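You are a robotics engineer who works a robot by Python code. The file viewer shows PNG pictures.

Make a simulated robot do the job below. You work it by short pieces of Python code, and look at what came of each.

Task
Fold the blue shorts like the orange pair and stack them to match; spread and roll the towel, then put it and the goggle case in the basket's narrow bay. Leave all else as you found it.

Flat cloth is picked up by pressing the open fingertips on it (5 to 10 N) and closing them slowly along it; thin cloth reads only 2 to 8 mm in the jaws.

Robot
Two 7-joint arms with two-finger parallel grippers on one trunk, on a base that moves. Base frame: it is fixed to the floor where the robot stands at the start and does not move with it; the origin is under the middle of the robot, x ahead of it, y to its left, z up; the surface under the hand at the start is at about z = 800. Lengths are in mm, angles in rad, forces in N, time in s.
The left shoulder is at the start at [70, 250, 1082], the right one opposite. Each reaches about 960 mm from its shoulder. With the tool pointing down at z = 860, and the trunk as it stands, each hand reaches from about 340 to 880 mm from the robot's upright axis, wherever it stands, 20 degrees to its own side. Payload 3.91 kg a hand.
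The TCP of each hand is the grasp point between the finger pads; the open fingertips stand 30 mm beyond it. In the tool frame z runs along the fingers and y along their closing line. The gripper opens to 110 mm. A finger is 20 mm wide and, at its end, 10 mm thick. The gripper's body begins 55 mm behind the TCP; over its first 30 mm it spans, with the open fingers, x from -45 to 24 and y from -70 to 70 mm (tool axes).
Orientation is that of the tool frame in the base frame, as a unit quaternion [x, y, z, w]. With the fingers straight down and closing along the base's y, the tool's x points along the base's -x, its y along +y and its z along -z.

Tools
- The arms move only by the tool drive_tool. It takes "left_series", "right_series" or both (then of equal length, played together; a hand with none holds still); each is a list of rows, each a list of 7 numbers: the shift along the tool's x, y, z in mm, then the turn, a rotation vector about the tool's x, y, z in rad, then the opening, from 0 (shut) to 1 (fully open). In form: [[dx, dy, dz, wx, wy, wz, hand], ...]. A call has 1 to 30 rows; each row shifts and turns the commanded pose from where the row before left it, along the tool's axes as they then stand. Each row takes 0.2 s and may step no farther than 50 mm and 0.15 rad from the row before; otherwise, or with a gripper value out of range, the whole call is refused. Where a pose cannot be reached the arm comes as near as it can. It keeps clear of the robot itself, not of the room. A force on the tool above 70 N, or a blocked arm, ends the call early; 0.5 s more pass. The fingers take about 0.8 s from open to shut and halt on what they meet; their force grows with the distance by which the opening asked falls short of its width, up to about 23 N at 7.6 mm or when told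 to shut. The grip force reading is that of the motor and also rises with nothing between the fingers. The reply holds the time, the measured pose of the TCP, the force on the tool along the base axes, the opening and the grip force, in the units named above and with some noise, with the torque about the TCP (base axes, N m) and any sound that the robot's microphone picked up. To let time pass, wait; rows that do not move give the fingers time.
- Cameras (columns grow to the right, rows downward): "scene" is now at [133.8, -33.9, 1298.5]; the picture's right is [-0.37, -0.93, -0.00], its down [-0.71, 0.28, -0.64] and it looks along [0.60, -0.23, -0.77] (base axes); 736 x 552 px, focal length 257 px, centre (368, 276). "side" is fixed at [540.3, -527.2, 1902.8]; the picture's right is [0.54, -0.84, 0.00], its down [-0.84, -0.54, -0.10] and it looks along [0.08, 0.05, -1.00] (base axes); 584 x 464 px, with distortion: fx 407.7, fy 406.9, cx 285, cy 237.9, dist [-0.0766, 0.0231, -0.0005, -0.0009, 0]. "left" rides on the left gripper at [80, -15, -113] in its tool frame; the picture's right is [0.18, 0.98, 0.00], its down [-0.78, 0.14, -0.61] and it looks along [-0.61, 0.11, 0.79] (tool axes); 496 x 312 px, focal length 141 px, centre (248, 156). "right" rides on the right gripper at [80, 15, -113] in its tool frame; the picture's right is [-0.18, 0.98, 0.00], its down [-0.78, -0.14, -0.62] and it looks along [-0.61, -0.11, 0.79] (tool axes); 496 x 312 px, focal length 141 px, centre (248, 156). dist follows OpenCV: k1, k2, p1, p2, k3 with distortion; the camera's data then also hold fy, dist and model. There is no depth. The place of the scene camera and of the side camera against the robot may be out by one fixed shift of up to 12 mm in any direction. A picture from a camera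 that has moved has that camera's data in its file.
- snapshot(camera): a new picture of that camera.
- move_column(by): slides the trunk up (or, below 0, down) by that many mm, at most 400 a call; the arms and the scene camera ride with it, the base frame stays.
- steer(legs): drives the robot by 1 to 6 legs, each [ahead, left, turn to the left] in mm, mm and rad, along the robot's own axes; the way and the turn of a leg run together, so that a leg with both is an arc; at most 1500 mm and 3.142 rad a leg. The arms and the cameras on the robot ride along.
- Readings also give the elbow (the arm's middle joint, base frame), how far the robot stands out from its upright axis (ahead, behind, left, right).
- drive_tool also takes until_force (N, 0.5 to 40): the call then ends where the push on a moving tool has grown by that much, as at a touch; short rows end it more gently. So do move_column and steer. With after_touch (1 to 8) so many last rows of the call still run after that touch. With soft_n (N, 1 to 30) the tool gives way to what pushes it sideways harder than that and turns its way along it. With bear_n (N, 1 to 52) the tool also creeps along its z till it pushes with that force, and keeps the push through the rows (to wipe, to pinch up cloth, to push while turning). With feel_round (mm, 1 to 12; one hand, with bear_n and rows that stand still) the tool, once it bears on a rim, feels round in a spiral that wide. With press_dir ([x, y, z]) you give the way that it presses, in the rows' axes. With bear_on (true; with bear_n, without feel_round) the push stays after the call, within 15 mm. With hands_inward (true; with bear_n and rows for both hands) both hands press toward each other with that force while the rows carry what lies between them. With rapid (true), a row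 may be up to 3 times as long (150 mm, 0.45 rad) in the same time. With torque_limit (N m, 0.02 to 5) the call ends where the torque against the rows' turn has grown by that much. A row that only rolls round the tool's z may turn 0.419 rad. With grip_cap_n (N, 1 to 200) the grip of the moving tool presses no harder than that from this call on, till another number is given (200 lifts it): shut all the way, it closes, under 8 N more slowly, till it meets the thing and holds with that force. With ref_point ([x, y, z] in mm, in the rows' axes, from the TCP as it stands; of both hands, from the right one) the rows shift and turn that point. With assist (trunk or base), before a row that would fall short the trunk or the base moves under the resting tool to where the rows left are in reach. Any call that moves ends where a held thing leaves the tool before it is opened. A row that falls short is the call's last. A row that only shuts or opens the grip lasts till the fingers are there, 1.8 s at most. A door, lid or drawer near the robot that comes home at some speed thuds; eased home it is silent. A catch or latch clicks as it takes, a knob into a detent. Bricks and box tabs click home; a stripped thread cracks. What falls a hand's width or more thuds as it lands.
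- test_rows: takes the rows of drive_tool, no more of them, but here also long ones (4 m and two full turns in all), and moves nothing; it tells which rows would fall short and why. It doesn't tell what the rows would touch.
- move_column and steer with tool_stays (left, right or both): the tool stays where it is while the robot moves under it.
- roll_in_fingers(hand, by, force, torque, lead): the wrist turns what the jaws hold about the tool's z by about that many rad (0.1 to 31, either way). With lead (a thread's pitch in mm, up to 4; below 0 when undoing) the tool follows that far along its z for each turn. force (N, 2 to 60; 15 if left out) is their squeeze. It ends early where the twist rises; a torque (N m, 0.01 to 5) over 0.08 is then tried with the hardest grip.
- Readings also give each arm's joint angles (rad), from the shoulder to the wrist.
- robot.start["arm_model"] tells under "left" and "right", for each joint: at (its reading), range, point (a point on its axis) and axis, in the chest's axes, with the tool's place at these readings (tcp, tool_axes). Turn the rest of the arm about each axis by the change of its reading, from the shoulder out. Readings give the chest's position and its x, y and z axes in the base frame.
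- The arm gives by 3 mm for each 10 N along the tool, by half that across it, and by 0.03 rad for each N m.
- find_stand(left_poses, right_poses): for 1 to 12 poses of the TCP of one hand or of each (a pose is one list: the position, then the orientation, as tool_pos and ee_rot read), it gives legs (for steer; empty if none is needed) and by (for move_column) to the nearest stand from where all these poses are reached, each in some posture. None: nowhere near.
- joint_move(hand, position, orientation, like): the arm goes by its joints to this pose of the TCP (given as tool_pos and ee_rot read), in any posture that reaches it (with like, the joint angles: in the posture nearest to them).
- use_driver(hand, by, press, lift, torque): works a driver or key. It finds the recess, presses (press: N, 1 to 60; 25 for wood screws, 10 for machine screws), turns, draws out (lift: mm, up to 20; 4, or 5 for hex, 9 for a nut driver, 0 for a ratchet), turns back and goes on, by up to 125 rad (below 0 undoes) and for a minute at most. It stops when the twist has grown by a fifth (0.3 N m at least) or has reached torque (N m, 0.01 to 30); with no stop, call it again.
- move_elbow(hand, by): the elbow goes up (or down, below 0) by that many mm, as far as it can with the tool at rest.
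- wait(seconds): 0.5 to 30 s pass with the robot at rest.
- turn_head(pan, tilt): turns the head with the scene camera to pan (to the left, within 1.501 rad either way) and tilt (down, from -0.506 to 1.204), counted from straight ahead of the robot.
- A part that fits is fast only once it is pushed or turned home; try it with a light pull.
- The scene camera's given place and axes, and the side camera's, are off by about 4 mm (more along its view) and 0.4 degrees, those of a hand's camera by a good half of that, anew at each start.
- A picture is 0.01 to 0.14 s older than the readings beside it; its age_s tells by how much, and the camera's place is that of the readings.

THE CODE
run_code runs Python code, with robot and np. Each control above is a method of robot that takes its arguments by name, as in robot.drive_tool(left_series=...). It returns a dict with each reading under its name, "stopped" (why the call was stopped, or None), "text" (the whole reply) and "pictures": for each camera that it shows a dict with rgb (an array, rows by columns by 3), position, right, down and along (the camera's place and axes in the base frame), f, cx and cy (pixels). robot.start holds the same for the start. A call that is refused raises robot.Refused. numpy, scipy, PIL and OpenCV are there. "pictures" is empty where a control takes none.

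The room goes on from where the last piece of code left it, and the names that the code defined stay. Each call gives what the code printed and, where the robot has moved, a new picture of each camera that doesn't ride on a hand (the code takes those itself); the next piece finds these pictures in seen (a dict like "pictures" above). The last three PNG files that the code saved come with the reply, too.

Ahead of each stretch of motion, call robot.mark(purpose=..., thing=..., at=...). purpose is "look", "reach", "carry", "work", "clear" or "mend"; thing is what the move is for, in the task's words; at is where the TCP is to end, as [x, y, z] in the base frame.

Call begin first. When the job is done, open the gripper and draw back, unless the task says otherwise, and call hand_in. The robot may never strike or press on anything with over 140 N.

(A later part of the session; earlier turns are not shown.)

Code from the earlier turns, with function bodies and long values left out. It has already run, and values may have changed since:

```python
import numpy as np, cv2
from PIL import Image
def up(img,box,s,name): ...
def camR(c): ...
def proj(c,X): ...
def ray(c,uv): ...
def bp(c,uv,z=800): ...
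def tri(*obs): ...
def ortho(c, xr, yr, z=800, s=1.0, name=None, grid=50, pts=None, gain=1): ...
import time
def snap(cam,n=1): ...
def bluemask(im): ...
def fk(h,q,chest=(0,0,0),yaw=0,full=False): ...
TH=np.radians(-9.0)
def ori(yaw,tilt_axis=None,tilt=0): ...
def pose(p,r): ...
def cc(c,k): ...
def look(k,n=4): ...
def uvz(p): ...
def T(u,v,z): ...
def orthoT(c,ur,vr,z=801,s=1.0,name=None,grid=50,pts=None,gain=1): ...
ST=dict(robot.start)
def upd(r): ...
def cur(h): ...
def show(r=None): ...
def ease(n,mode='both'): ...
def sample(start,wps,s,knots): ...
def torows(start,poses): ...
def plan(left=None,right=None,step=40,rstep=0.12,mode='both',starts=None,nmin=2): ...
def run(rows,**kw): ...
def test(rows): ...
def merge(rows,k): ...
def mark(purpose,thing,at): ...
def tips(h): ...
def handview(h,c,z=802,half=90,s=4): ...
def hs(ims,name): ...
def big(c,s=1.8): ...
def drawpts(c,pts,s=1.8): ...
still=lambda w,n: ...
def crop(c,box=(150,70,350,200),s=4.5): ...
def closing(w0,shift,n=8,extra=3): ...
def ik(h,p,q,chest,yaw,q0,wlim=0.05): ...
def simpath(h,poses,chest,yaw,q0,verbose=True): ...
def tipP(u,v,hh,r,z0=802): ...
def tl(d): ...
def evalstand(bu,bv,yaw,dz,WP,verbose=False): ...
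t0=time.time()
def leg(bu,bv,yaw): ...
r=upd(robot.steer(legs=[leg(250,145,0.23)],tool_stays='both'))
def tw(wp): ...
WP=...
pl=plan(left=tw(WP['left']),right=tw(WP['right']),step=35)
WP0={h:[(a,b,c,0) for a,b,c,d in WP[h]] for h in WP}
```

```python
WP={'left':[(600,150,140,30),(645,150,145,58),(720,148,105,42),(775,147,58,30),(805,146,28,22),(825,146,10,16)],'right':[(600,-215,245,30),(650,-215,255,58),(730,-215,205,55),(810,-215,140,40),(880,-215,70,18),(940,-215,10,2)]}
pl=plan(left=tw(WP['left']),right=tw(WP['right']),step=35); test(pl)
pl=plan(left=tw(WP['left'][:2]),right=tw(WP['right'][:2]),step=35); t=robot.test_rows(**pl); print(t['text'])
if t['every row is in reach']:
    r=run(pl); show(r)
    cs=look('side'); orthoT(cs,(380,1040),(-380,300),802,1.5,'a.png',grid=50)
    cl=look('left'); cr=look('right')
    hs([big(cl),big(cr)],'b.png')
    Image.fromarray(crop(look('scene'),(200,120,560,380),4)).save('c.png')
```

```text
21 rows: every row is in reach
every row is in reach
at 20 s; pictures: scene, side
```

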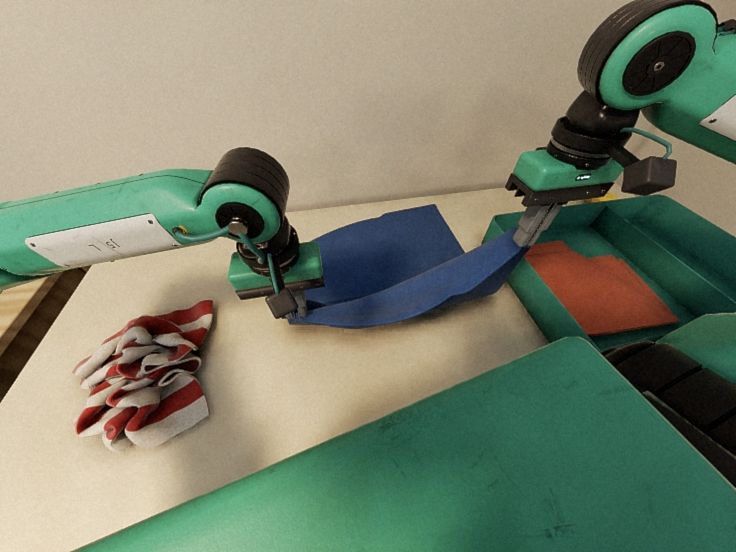

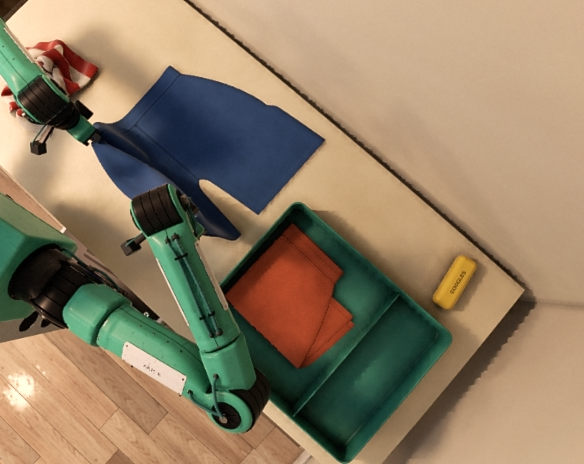

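```python
def ok(rows):
    n=len(next(iter(rows.values())))
    if n>30: rows={h:merge(v,int(np.ceil(n/30))) for h,v in rows.items()}
    t=robot.test_rows(**rows)['text']; print(n,'rows:',t); return t.startswith('every row is in reach')
mark('work','blue shorts',tw(WP['left'])[-1][0])
if ok(pl):
    r=run(pl); show(r)
    cs=look('side'); orthoT(cs,(380,1040),(-380,300),802,1.5,'a.png',grid=50)
    cl=look('left'); cr=look('right')
    hs([big(cl),big(cr)],'b.png')
    Image.fromarray(crop(look('scene'),(200,120,560,380),4)).save('c.png')
```

```text
10 rows: every row is in reach
stopped: None
left uvz [670.  151.7 962.9] z [-85.   0. -53.] x [-53.   0.  85.] w 10.1 gf 21.8 F [-0.2, -0.8, -0.1] q [1.68, 0.09, -1.79, 1.23, -0.55, 1.98, -2.08] elb [ 597.1  437.8 1123.9]
right uvz [ 675.5 -215.5 1073. ] z [-85.   0. -53.] x [-53.   0.  85.] w 3.8 gf 8.5 F [-1.4, 1.3, -0.4] q [-0.58, 2.51, 0.21, 1.64, 2.77, -2.0, 0.4] elb [ 521.8 -334.5 1342. ]
base [179.1  97.1] 0.013 chest z 1082.0 t 22.9
at 23 s; pictures: scene, side, a.png, b.png, c.png
```

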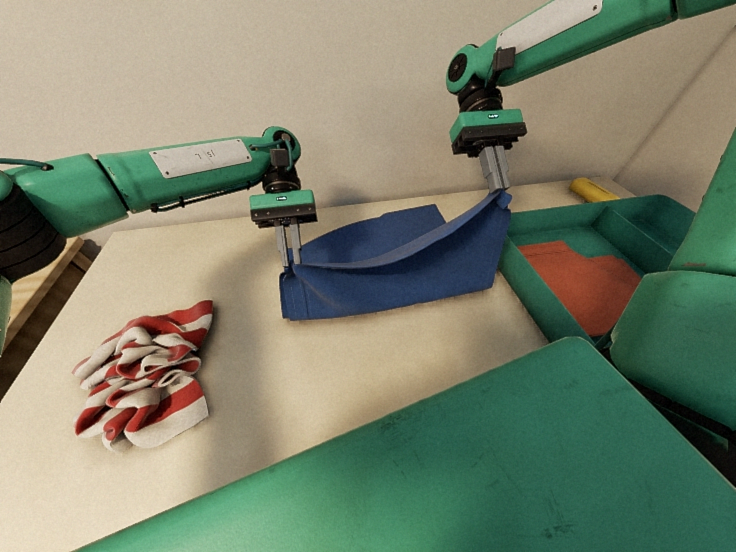

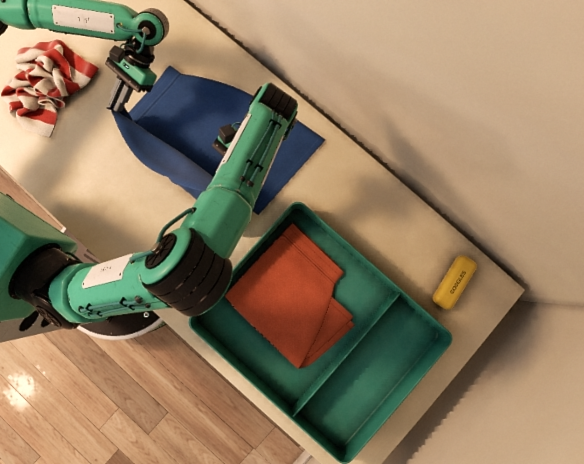

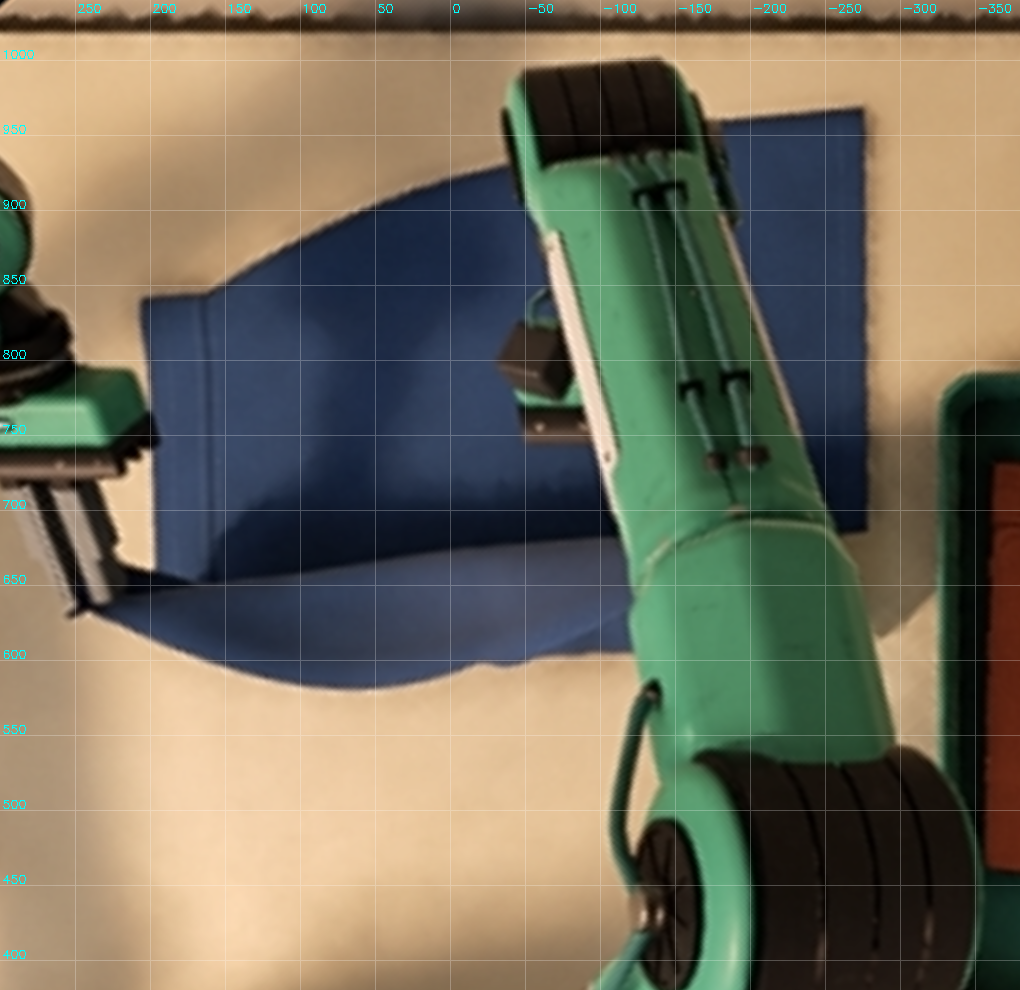

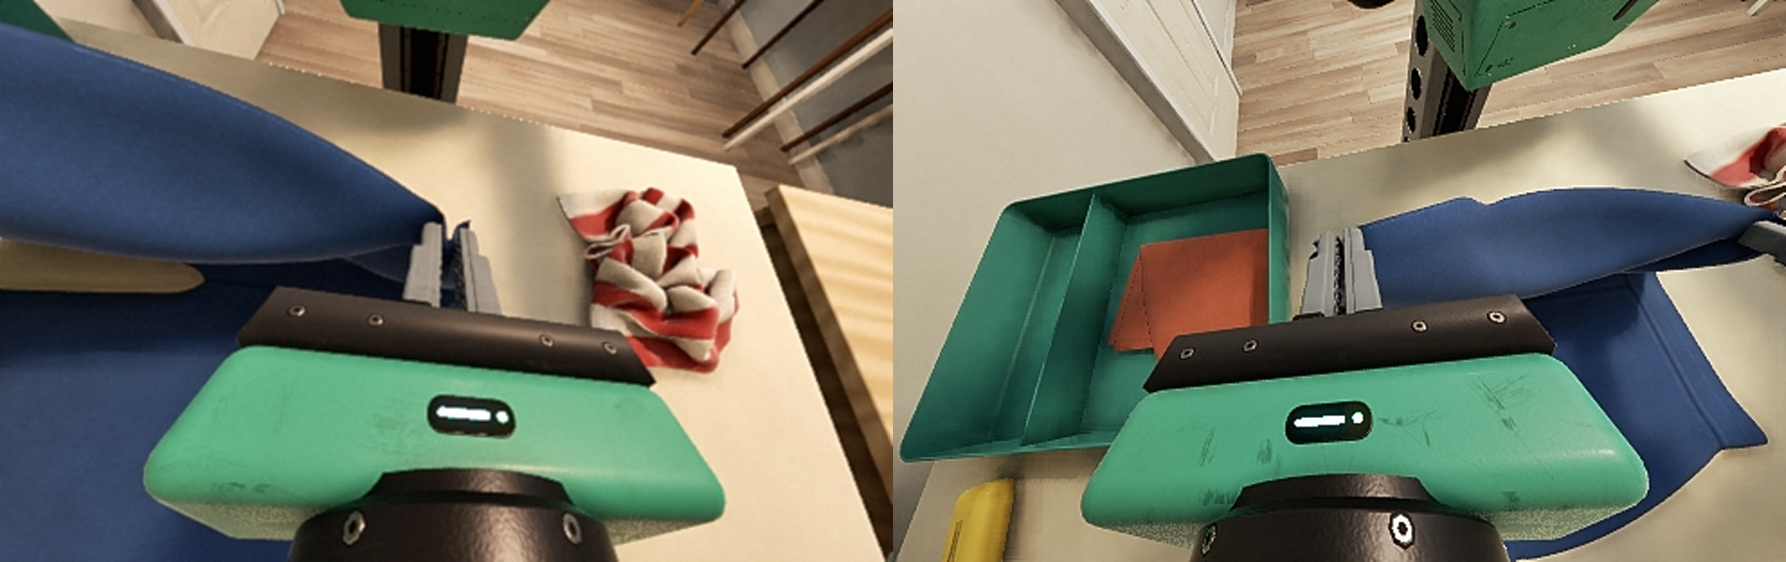

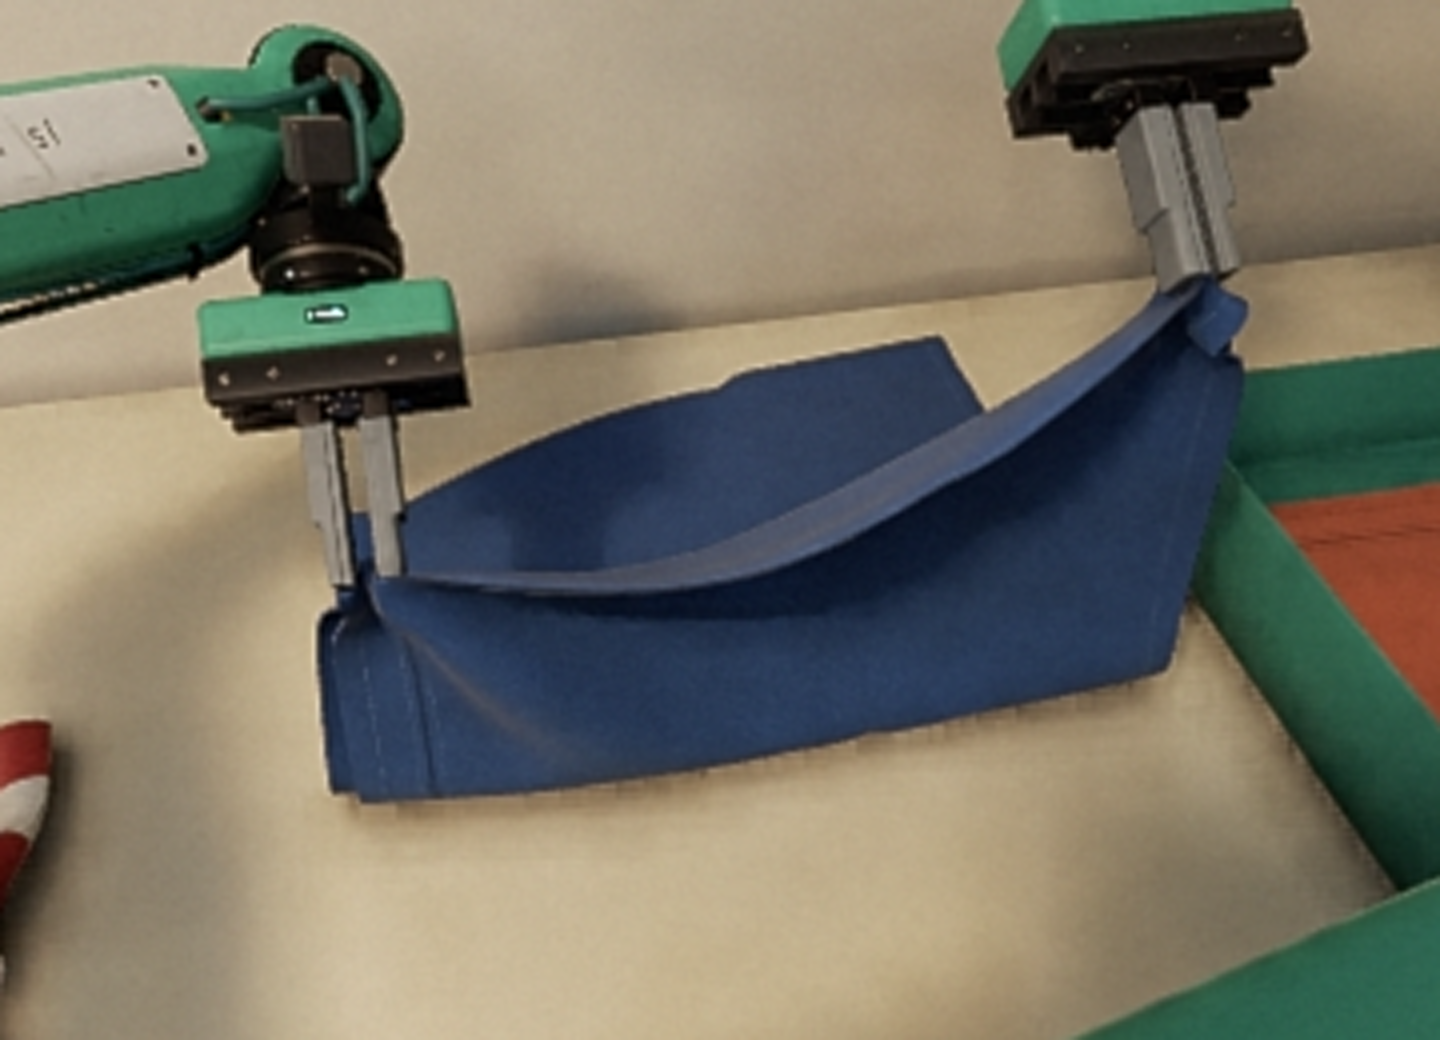

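```python
def views(ur=(380,1040),vr=(-380,300),box=(200,120,560,380),s=1.5):
    global cs,cl,cr,ce
    cs=look('side'); orthoT(cs,ur,vr,802,s,'a.png',grid=50)
    cl=look('left'); cr=look('right'); hs([big(cl),big(cr)],'b.png')
    ce=look('scene'); Image.fromarray(crop(ce,box,4)).save('c.png')
pl=plan(left=tw([(665,168,140,55)]),right=tw([(672,-234,250,56)]),step=12)
if ok(pl):
    r=run(pl); show(r); views()
```

```text
4 rows: every row is in reach
stopped: None
left uvz [690.  166.5 958.4] z [-82.  -1. -57.] x [-57.  -0.  82.] w 10.3 gf 22.3 F [-0.6, -3.0, 0.9] q [1.73, 0.08, -1.87, 1.18, -0.55, 1.97, -2.17] elb [ 595.1  436.6 1139. ]
right uvz [ 697.1 -233.3 1068. ] z [-83.   0. -56.] x [-56.   0.  83.] w 3.8 gf 8.8 F [-1.0, 4.1, -1.0] q [-0.61, 2.52, 0.18, 1.56, 2.74, -2.01, 0.32] elb [ 530.9 -328.1 1340.1]
base [179.   97.1] 0.013 chest z 1082.5 t 24.5
at 26 s; pictures: scene, side, a.png, b.png, c.png
```

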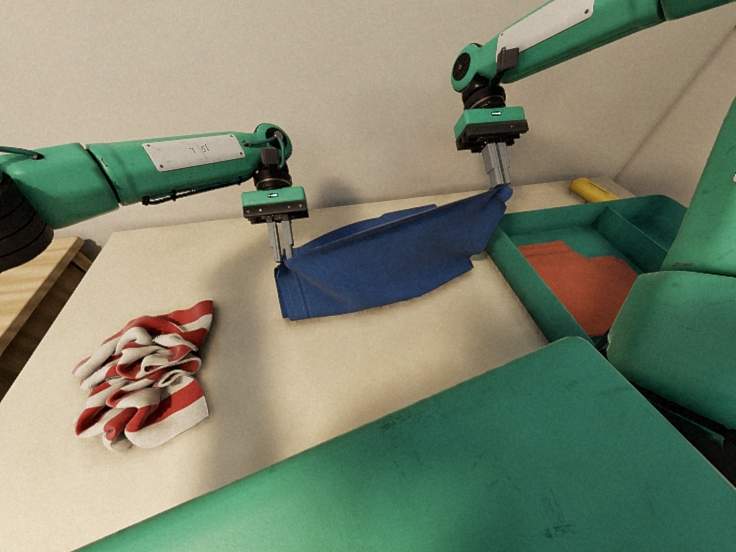

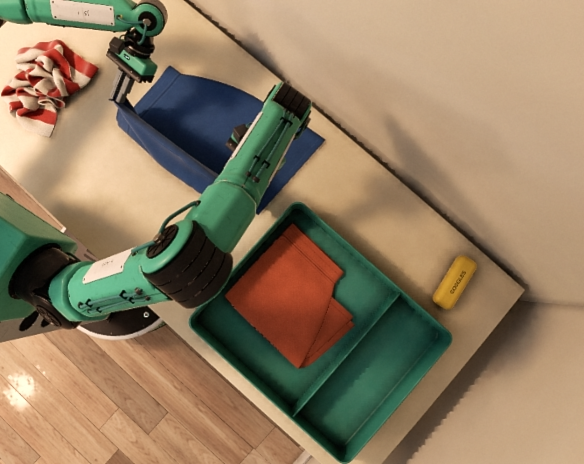

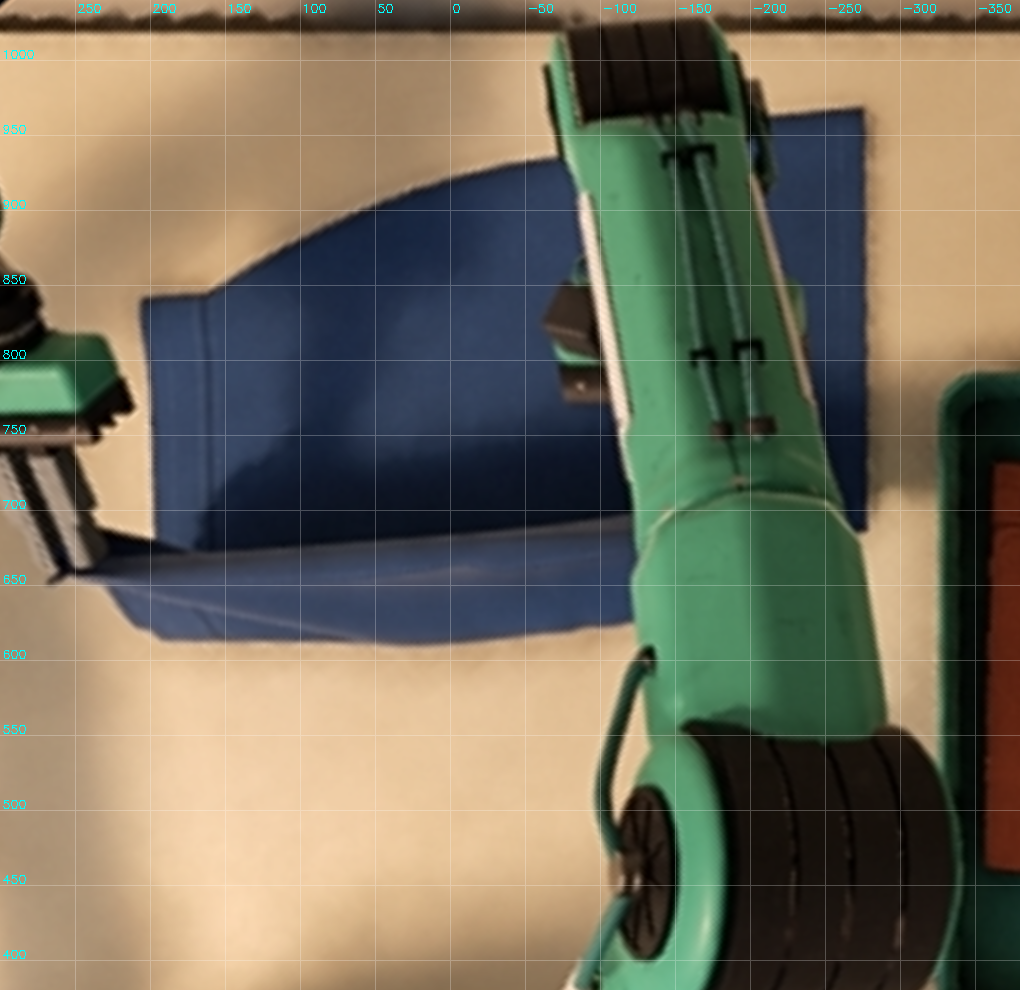

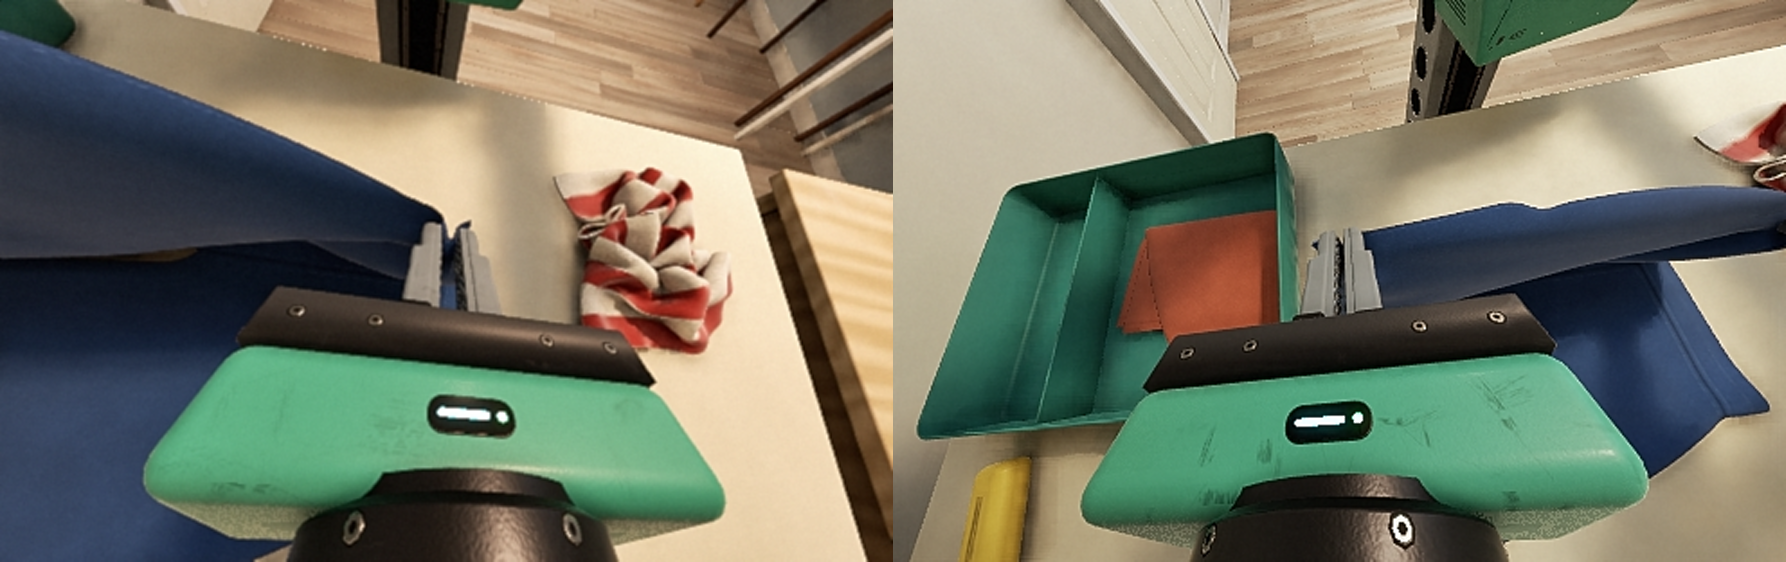

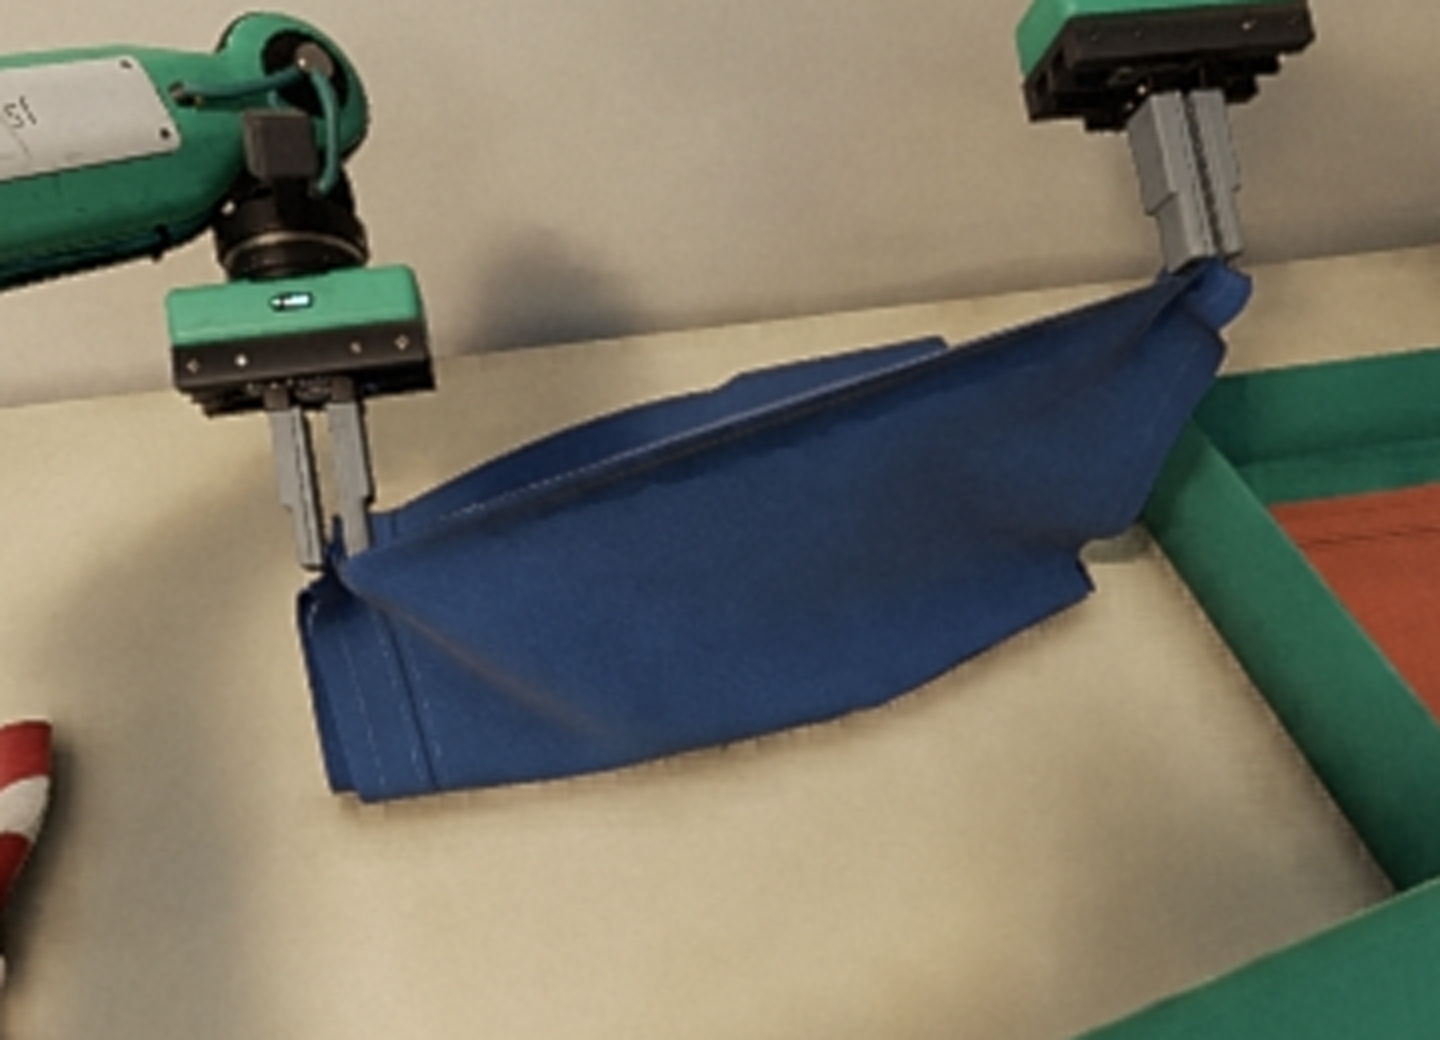

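```python
WL=[(705,164,130,45),(750,163,100,35),(795,163,57,24),(818,162,27,18),(828,162,10,15)]
WR=[(732,-232,240,52),(800,-232,198,41),(870,-233,120,21),(915,-233,55,9),(940,-232,12,2)]
ok(plan(left=tw(WL),right=tw(WR),step=35))
pl=plan(left=tw(WL[:3]),right=tw(WR[:3]),step=35)
if ok(pl):
    r=run(pl); show(r); views()
```

```text
12 rows: every row is in reach
9 rows: right hand would fall short: row 3 (row 3: joint 2, 6 at its end (1 is at the shoulder); short by 13.0 mm and 0.017 rad; another posture of the arm reaches the last pose; with assist the robot looks for a place from which the rows are in reach)
at 26 s; pictures: scene, side
```

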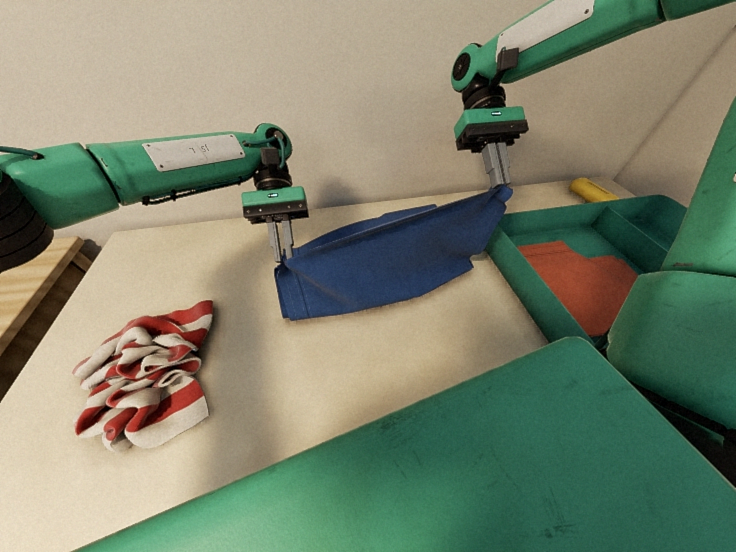

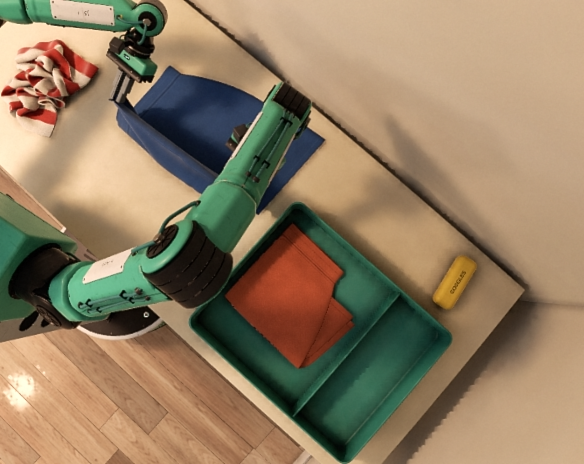

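```python
WR=[(732,-232,240,44),(800,-232,198,31),(870,-233,120,17),(915,-233,55,8),(940,-232,12,2)]
ok(plan(left=tw(WL),right=tw(WR),step=35))
pl=plan(left=tw(WL[:3]),right=tw(WR[:3]),step=35)
if ok(pl):
    r=run(pl); show(r); views()
```

```text
12 rows: every row is in reach
9 rows: every row is in reach
stopped: None
left uvz [806.8 162.8 887. ] z [-41.  -0. -91.] x [-91.   0.  41.] w 10.2 gf 22.3 F [0.1, -2.6, 0.3] q [1.71, -0.01, -1.92, 0.97, -0.96, 1.68, -2.4] elb [ 601.7  400.3 1132.1]
right uvz [ 878.7 -232.2  950.9] z [-30.   0. -95.] x [-95.  -1.  30.] w 3.8 gf 9.1 F [-0.6, 2.7, -0.2] q [-0.96, 2.44, 0.56, 1.25, 2.33, -1.51, 0.33] elb [ 592.6 -340.5 1248. ]
base [179.   97.1] 0.013 chest z 1081.8 t 27.9
at 28 s; pictures: scene, side, a.png, b.png, c.png
```

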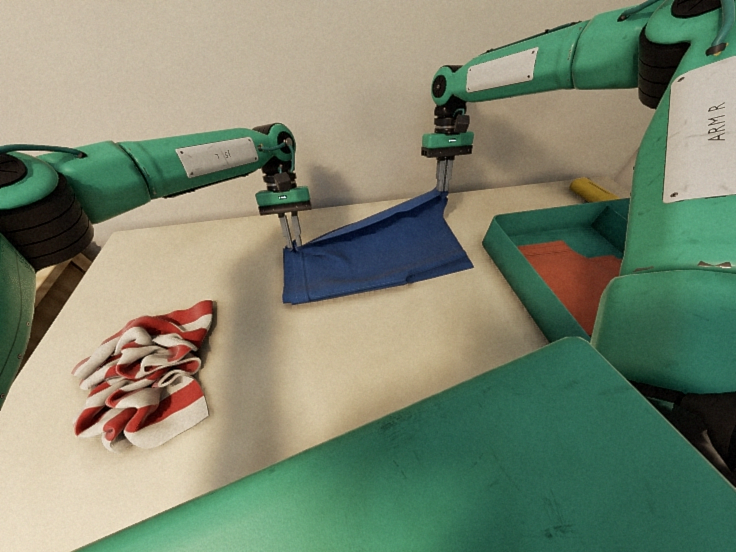

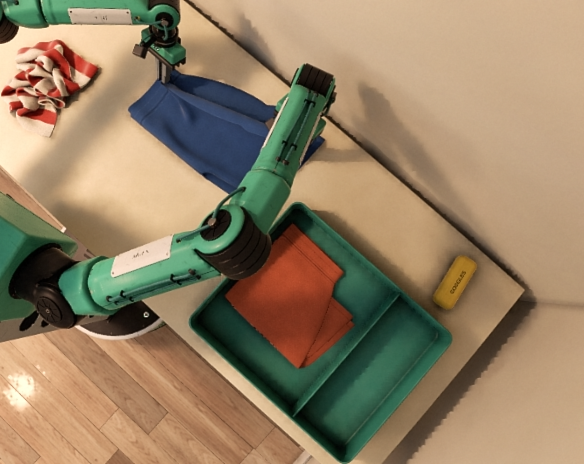

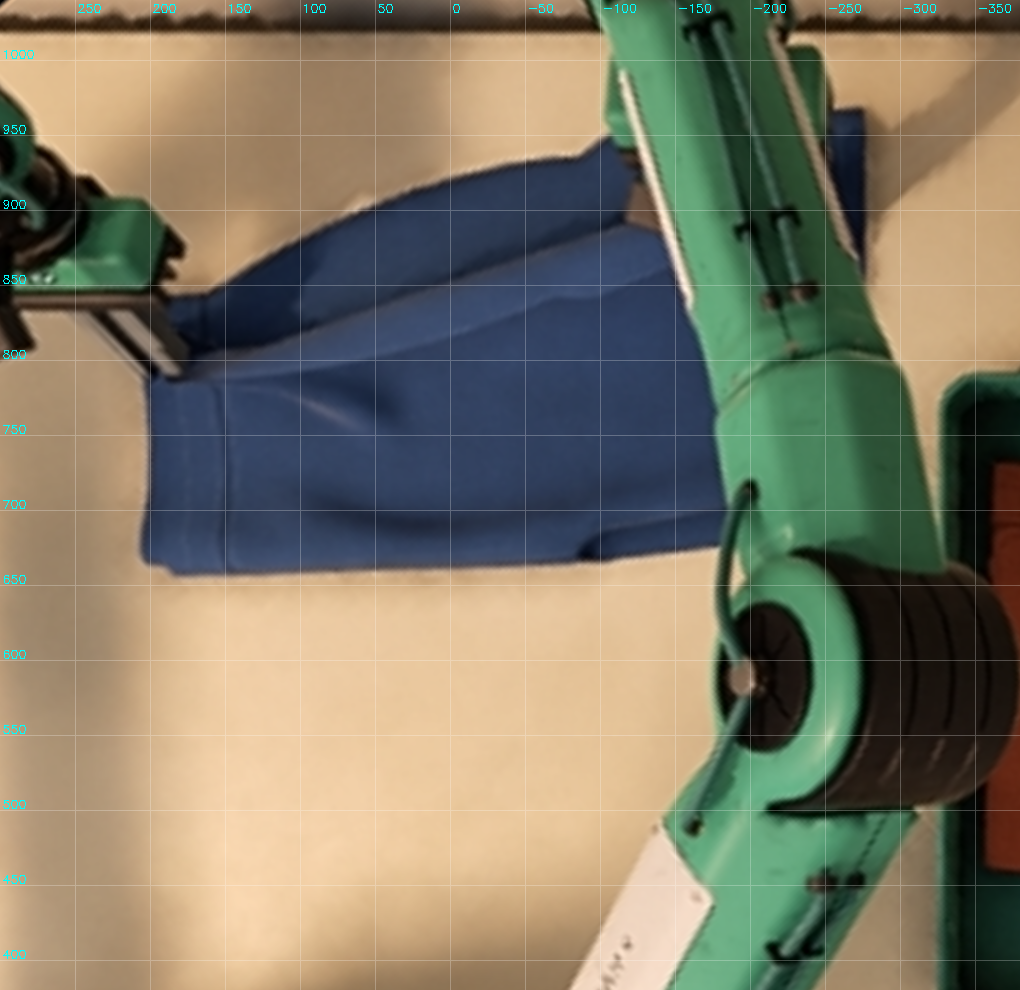

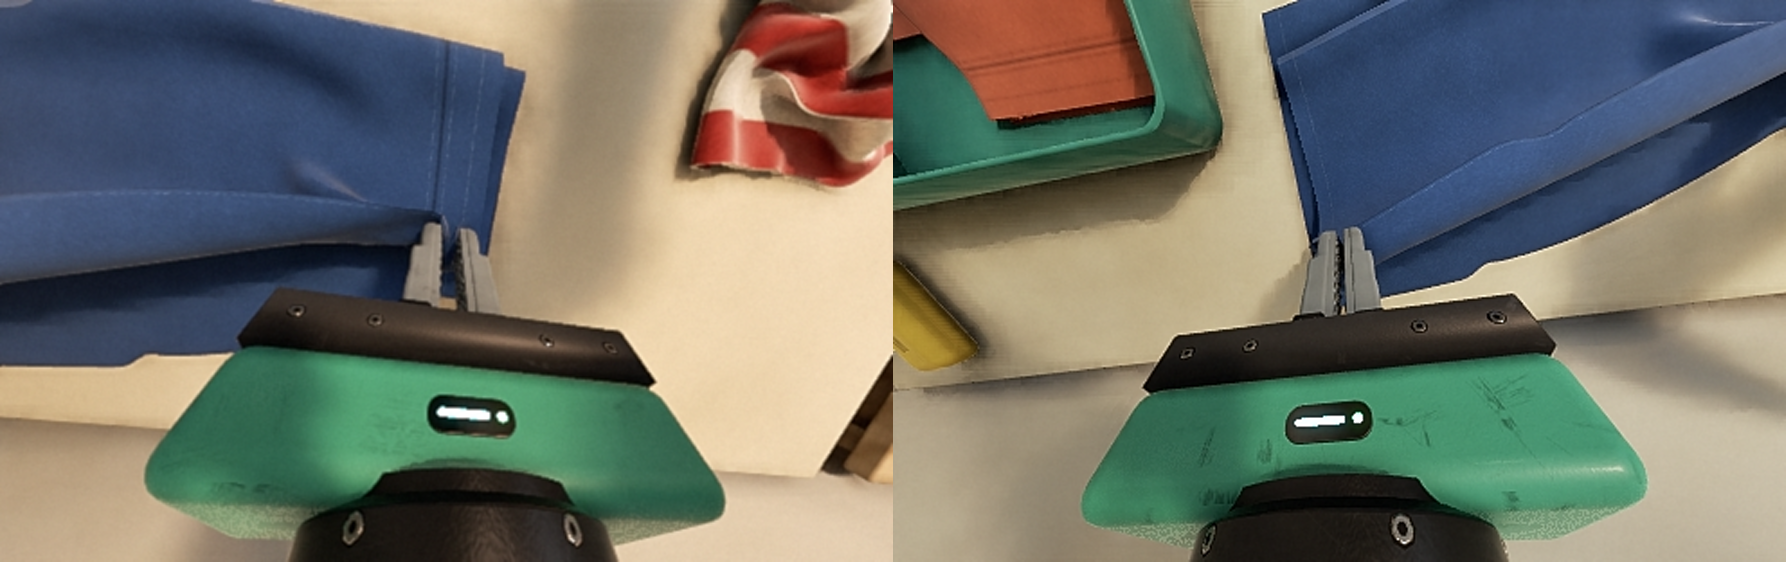

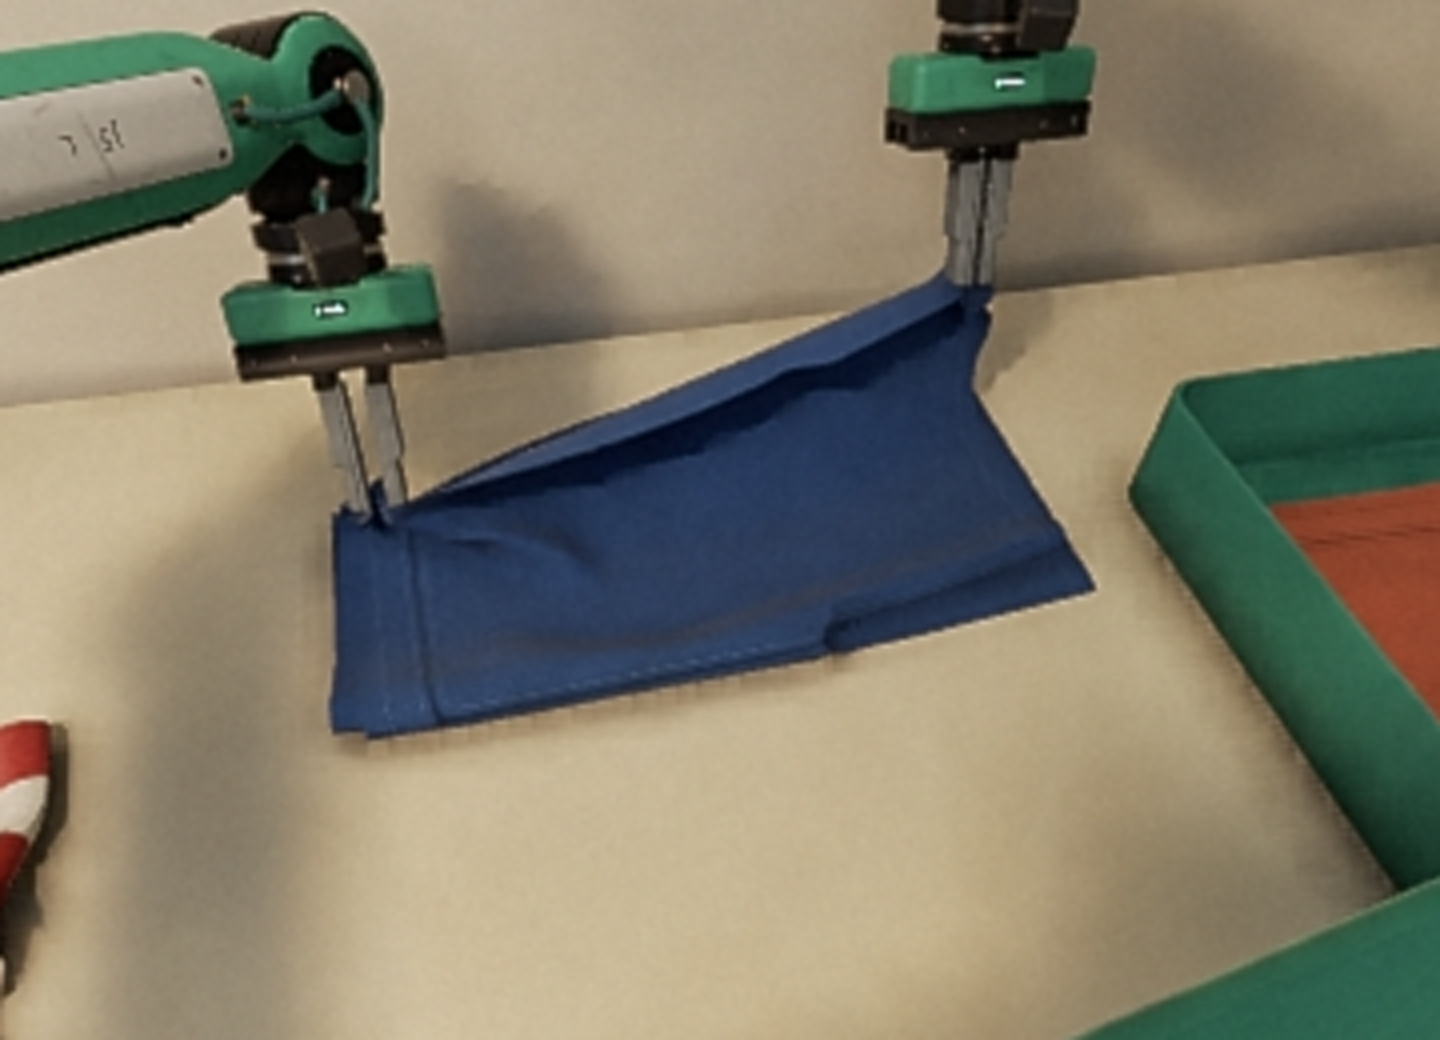

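```python
a=orthoT(cr,(620,980),(-320,40),808,2.5,grid=20,gain=1.4)
b=orthoT(cl,(620,980),(-120,240),808,2.5,grid=20,gain=1.4)
hs([b,a],'a.png')
orthoT(ce,(620,980),(-320,240),808,2.5,'b.png',grid=20,gain=1.4)
Image.fromarray(np.clip(crop(cl,(200,0,320,150),9)*1.5,0,255).astype(np.uint8)).save('c.png')
```

```text
at 28 s; pictures: a.png, b.png, c.png
```

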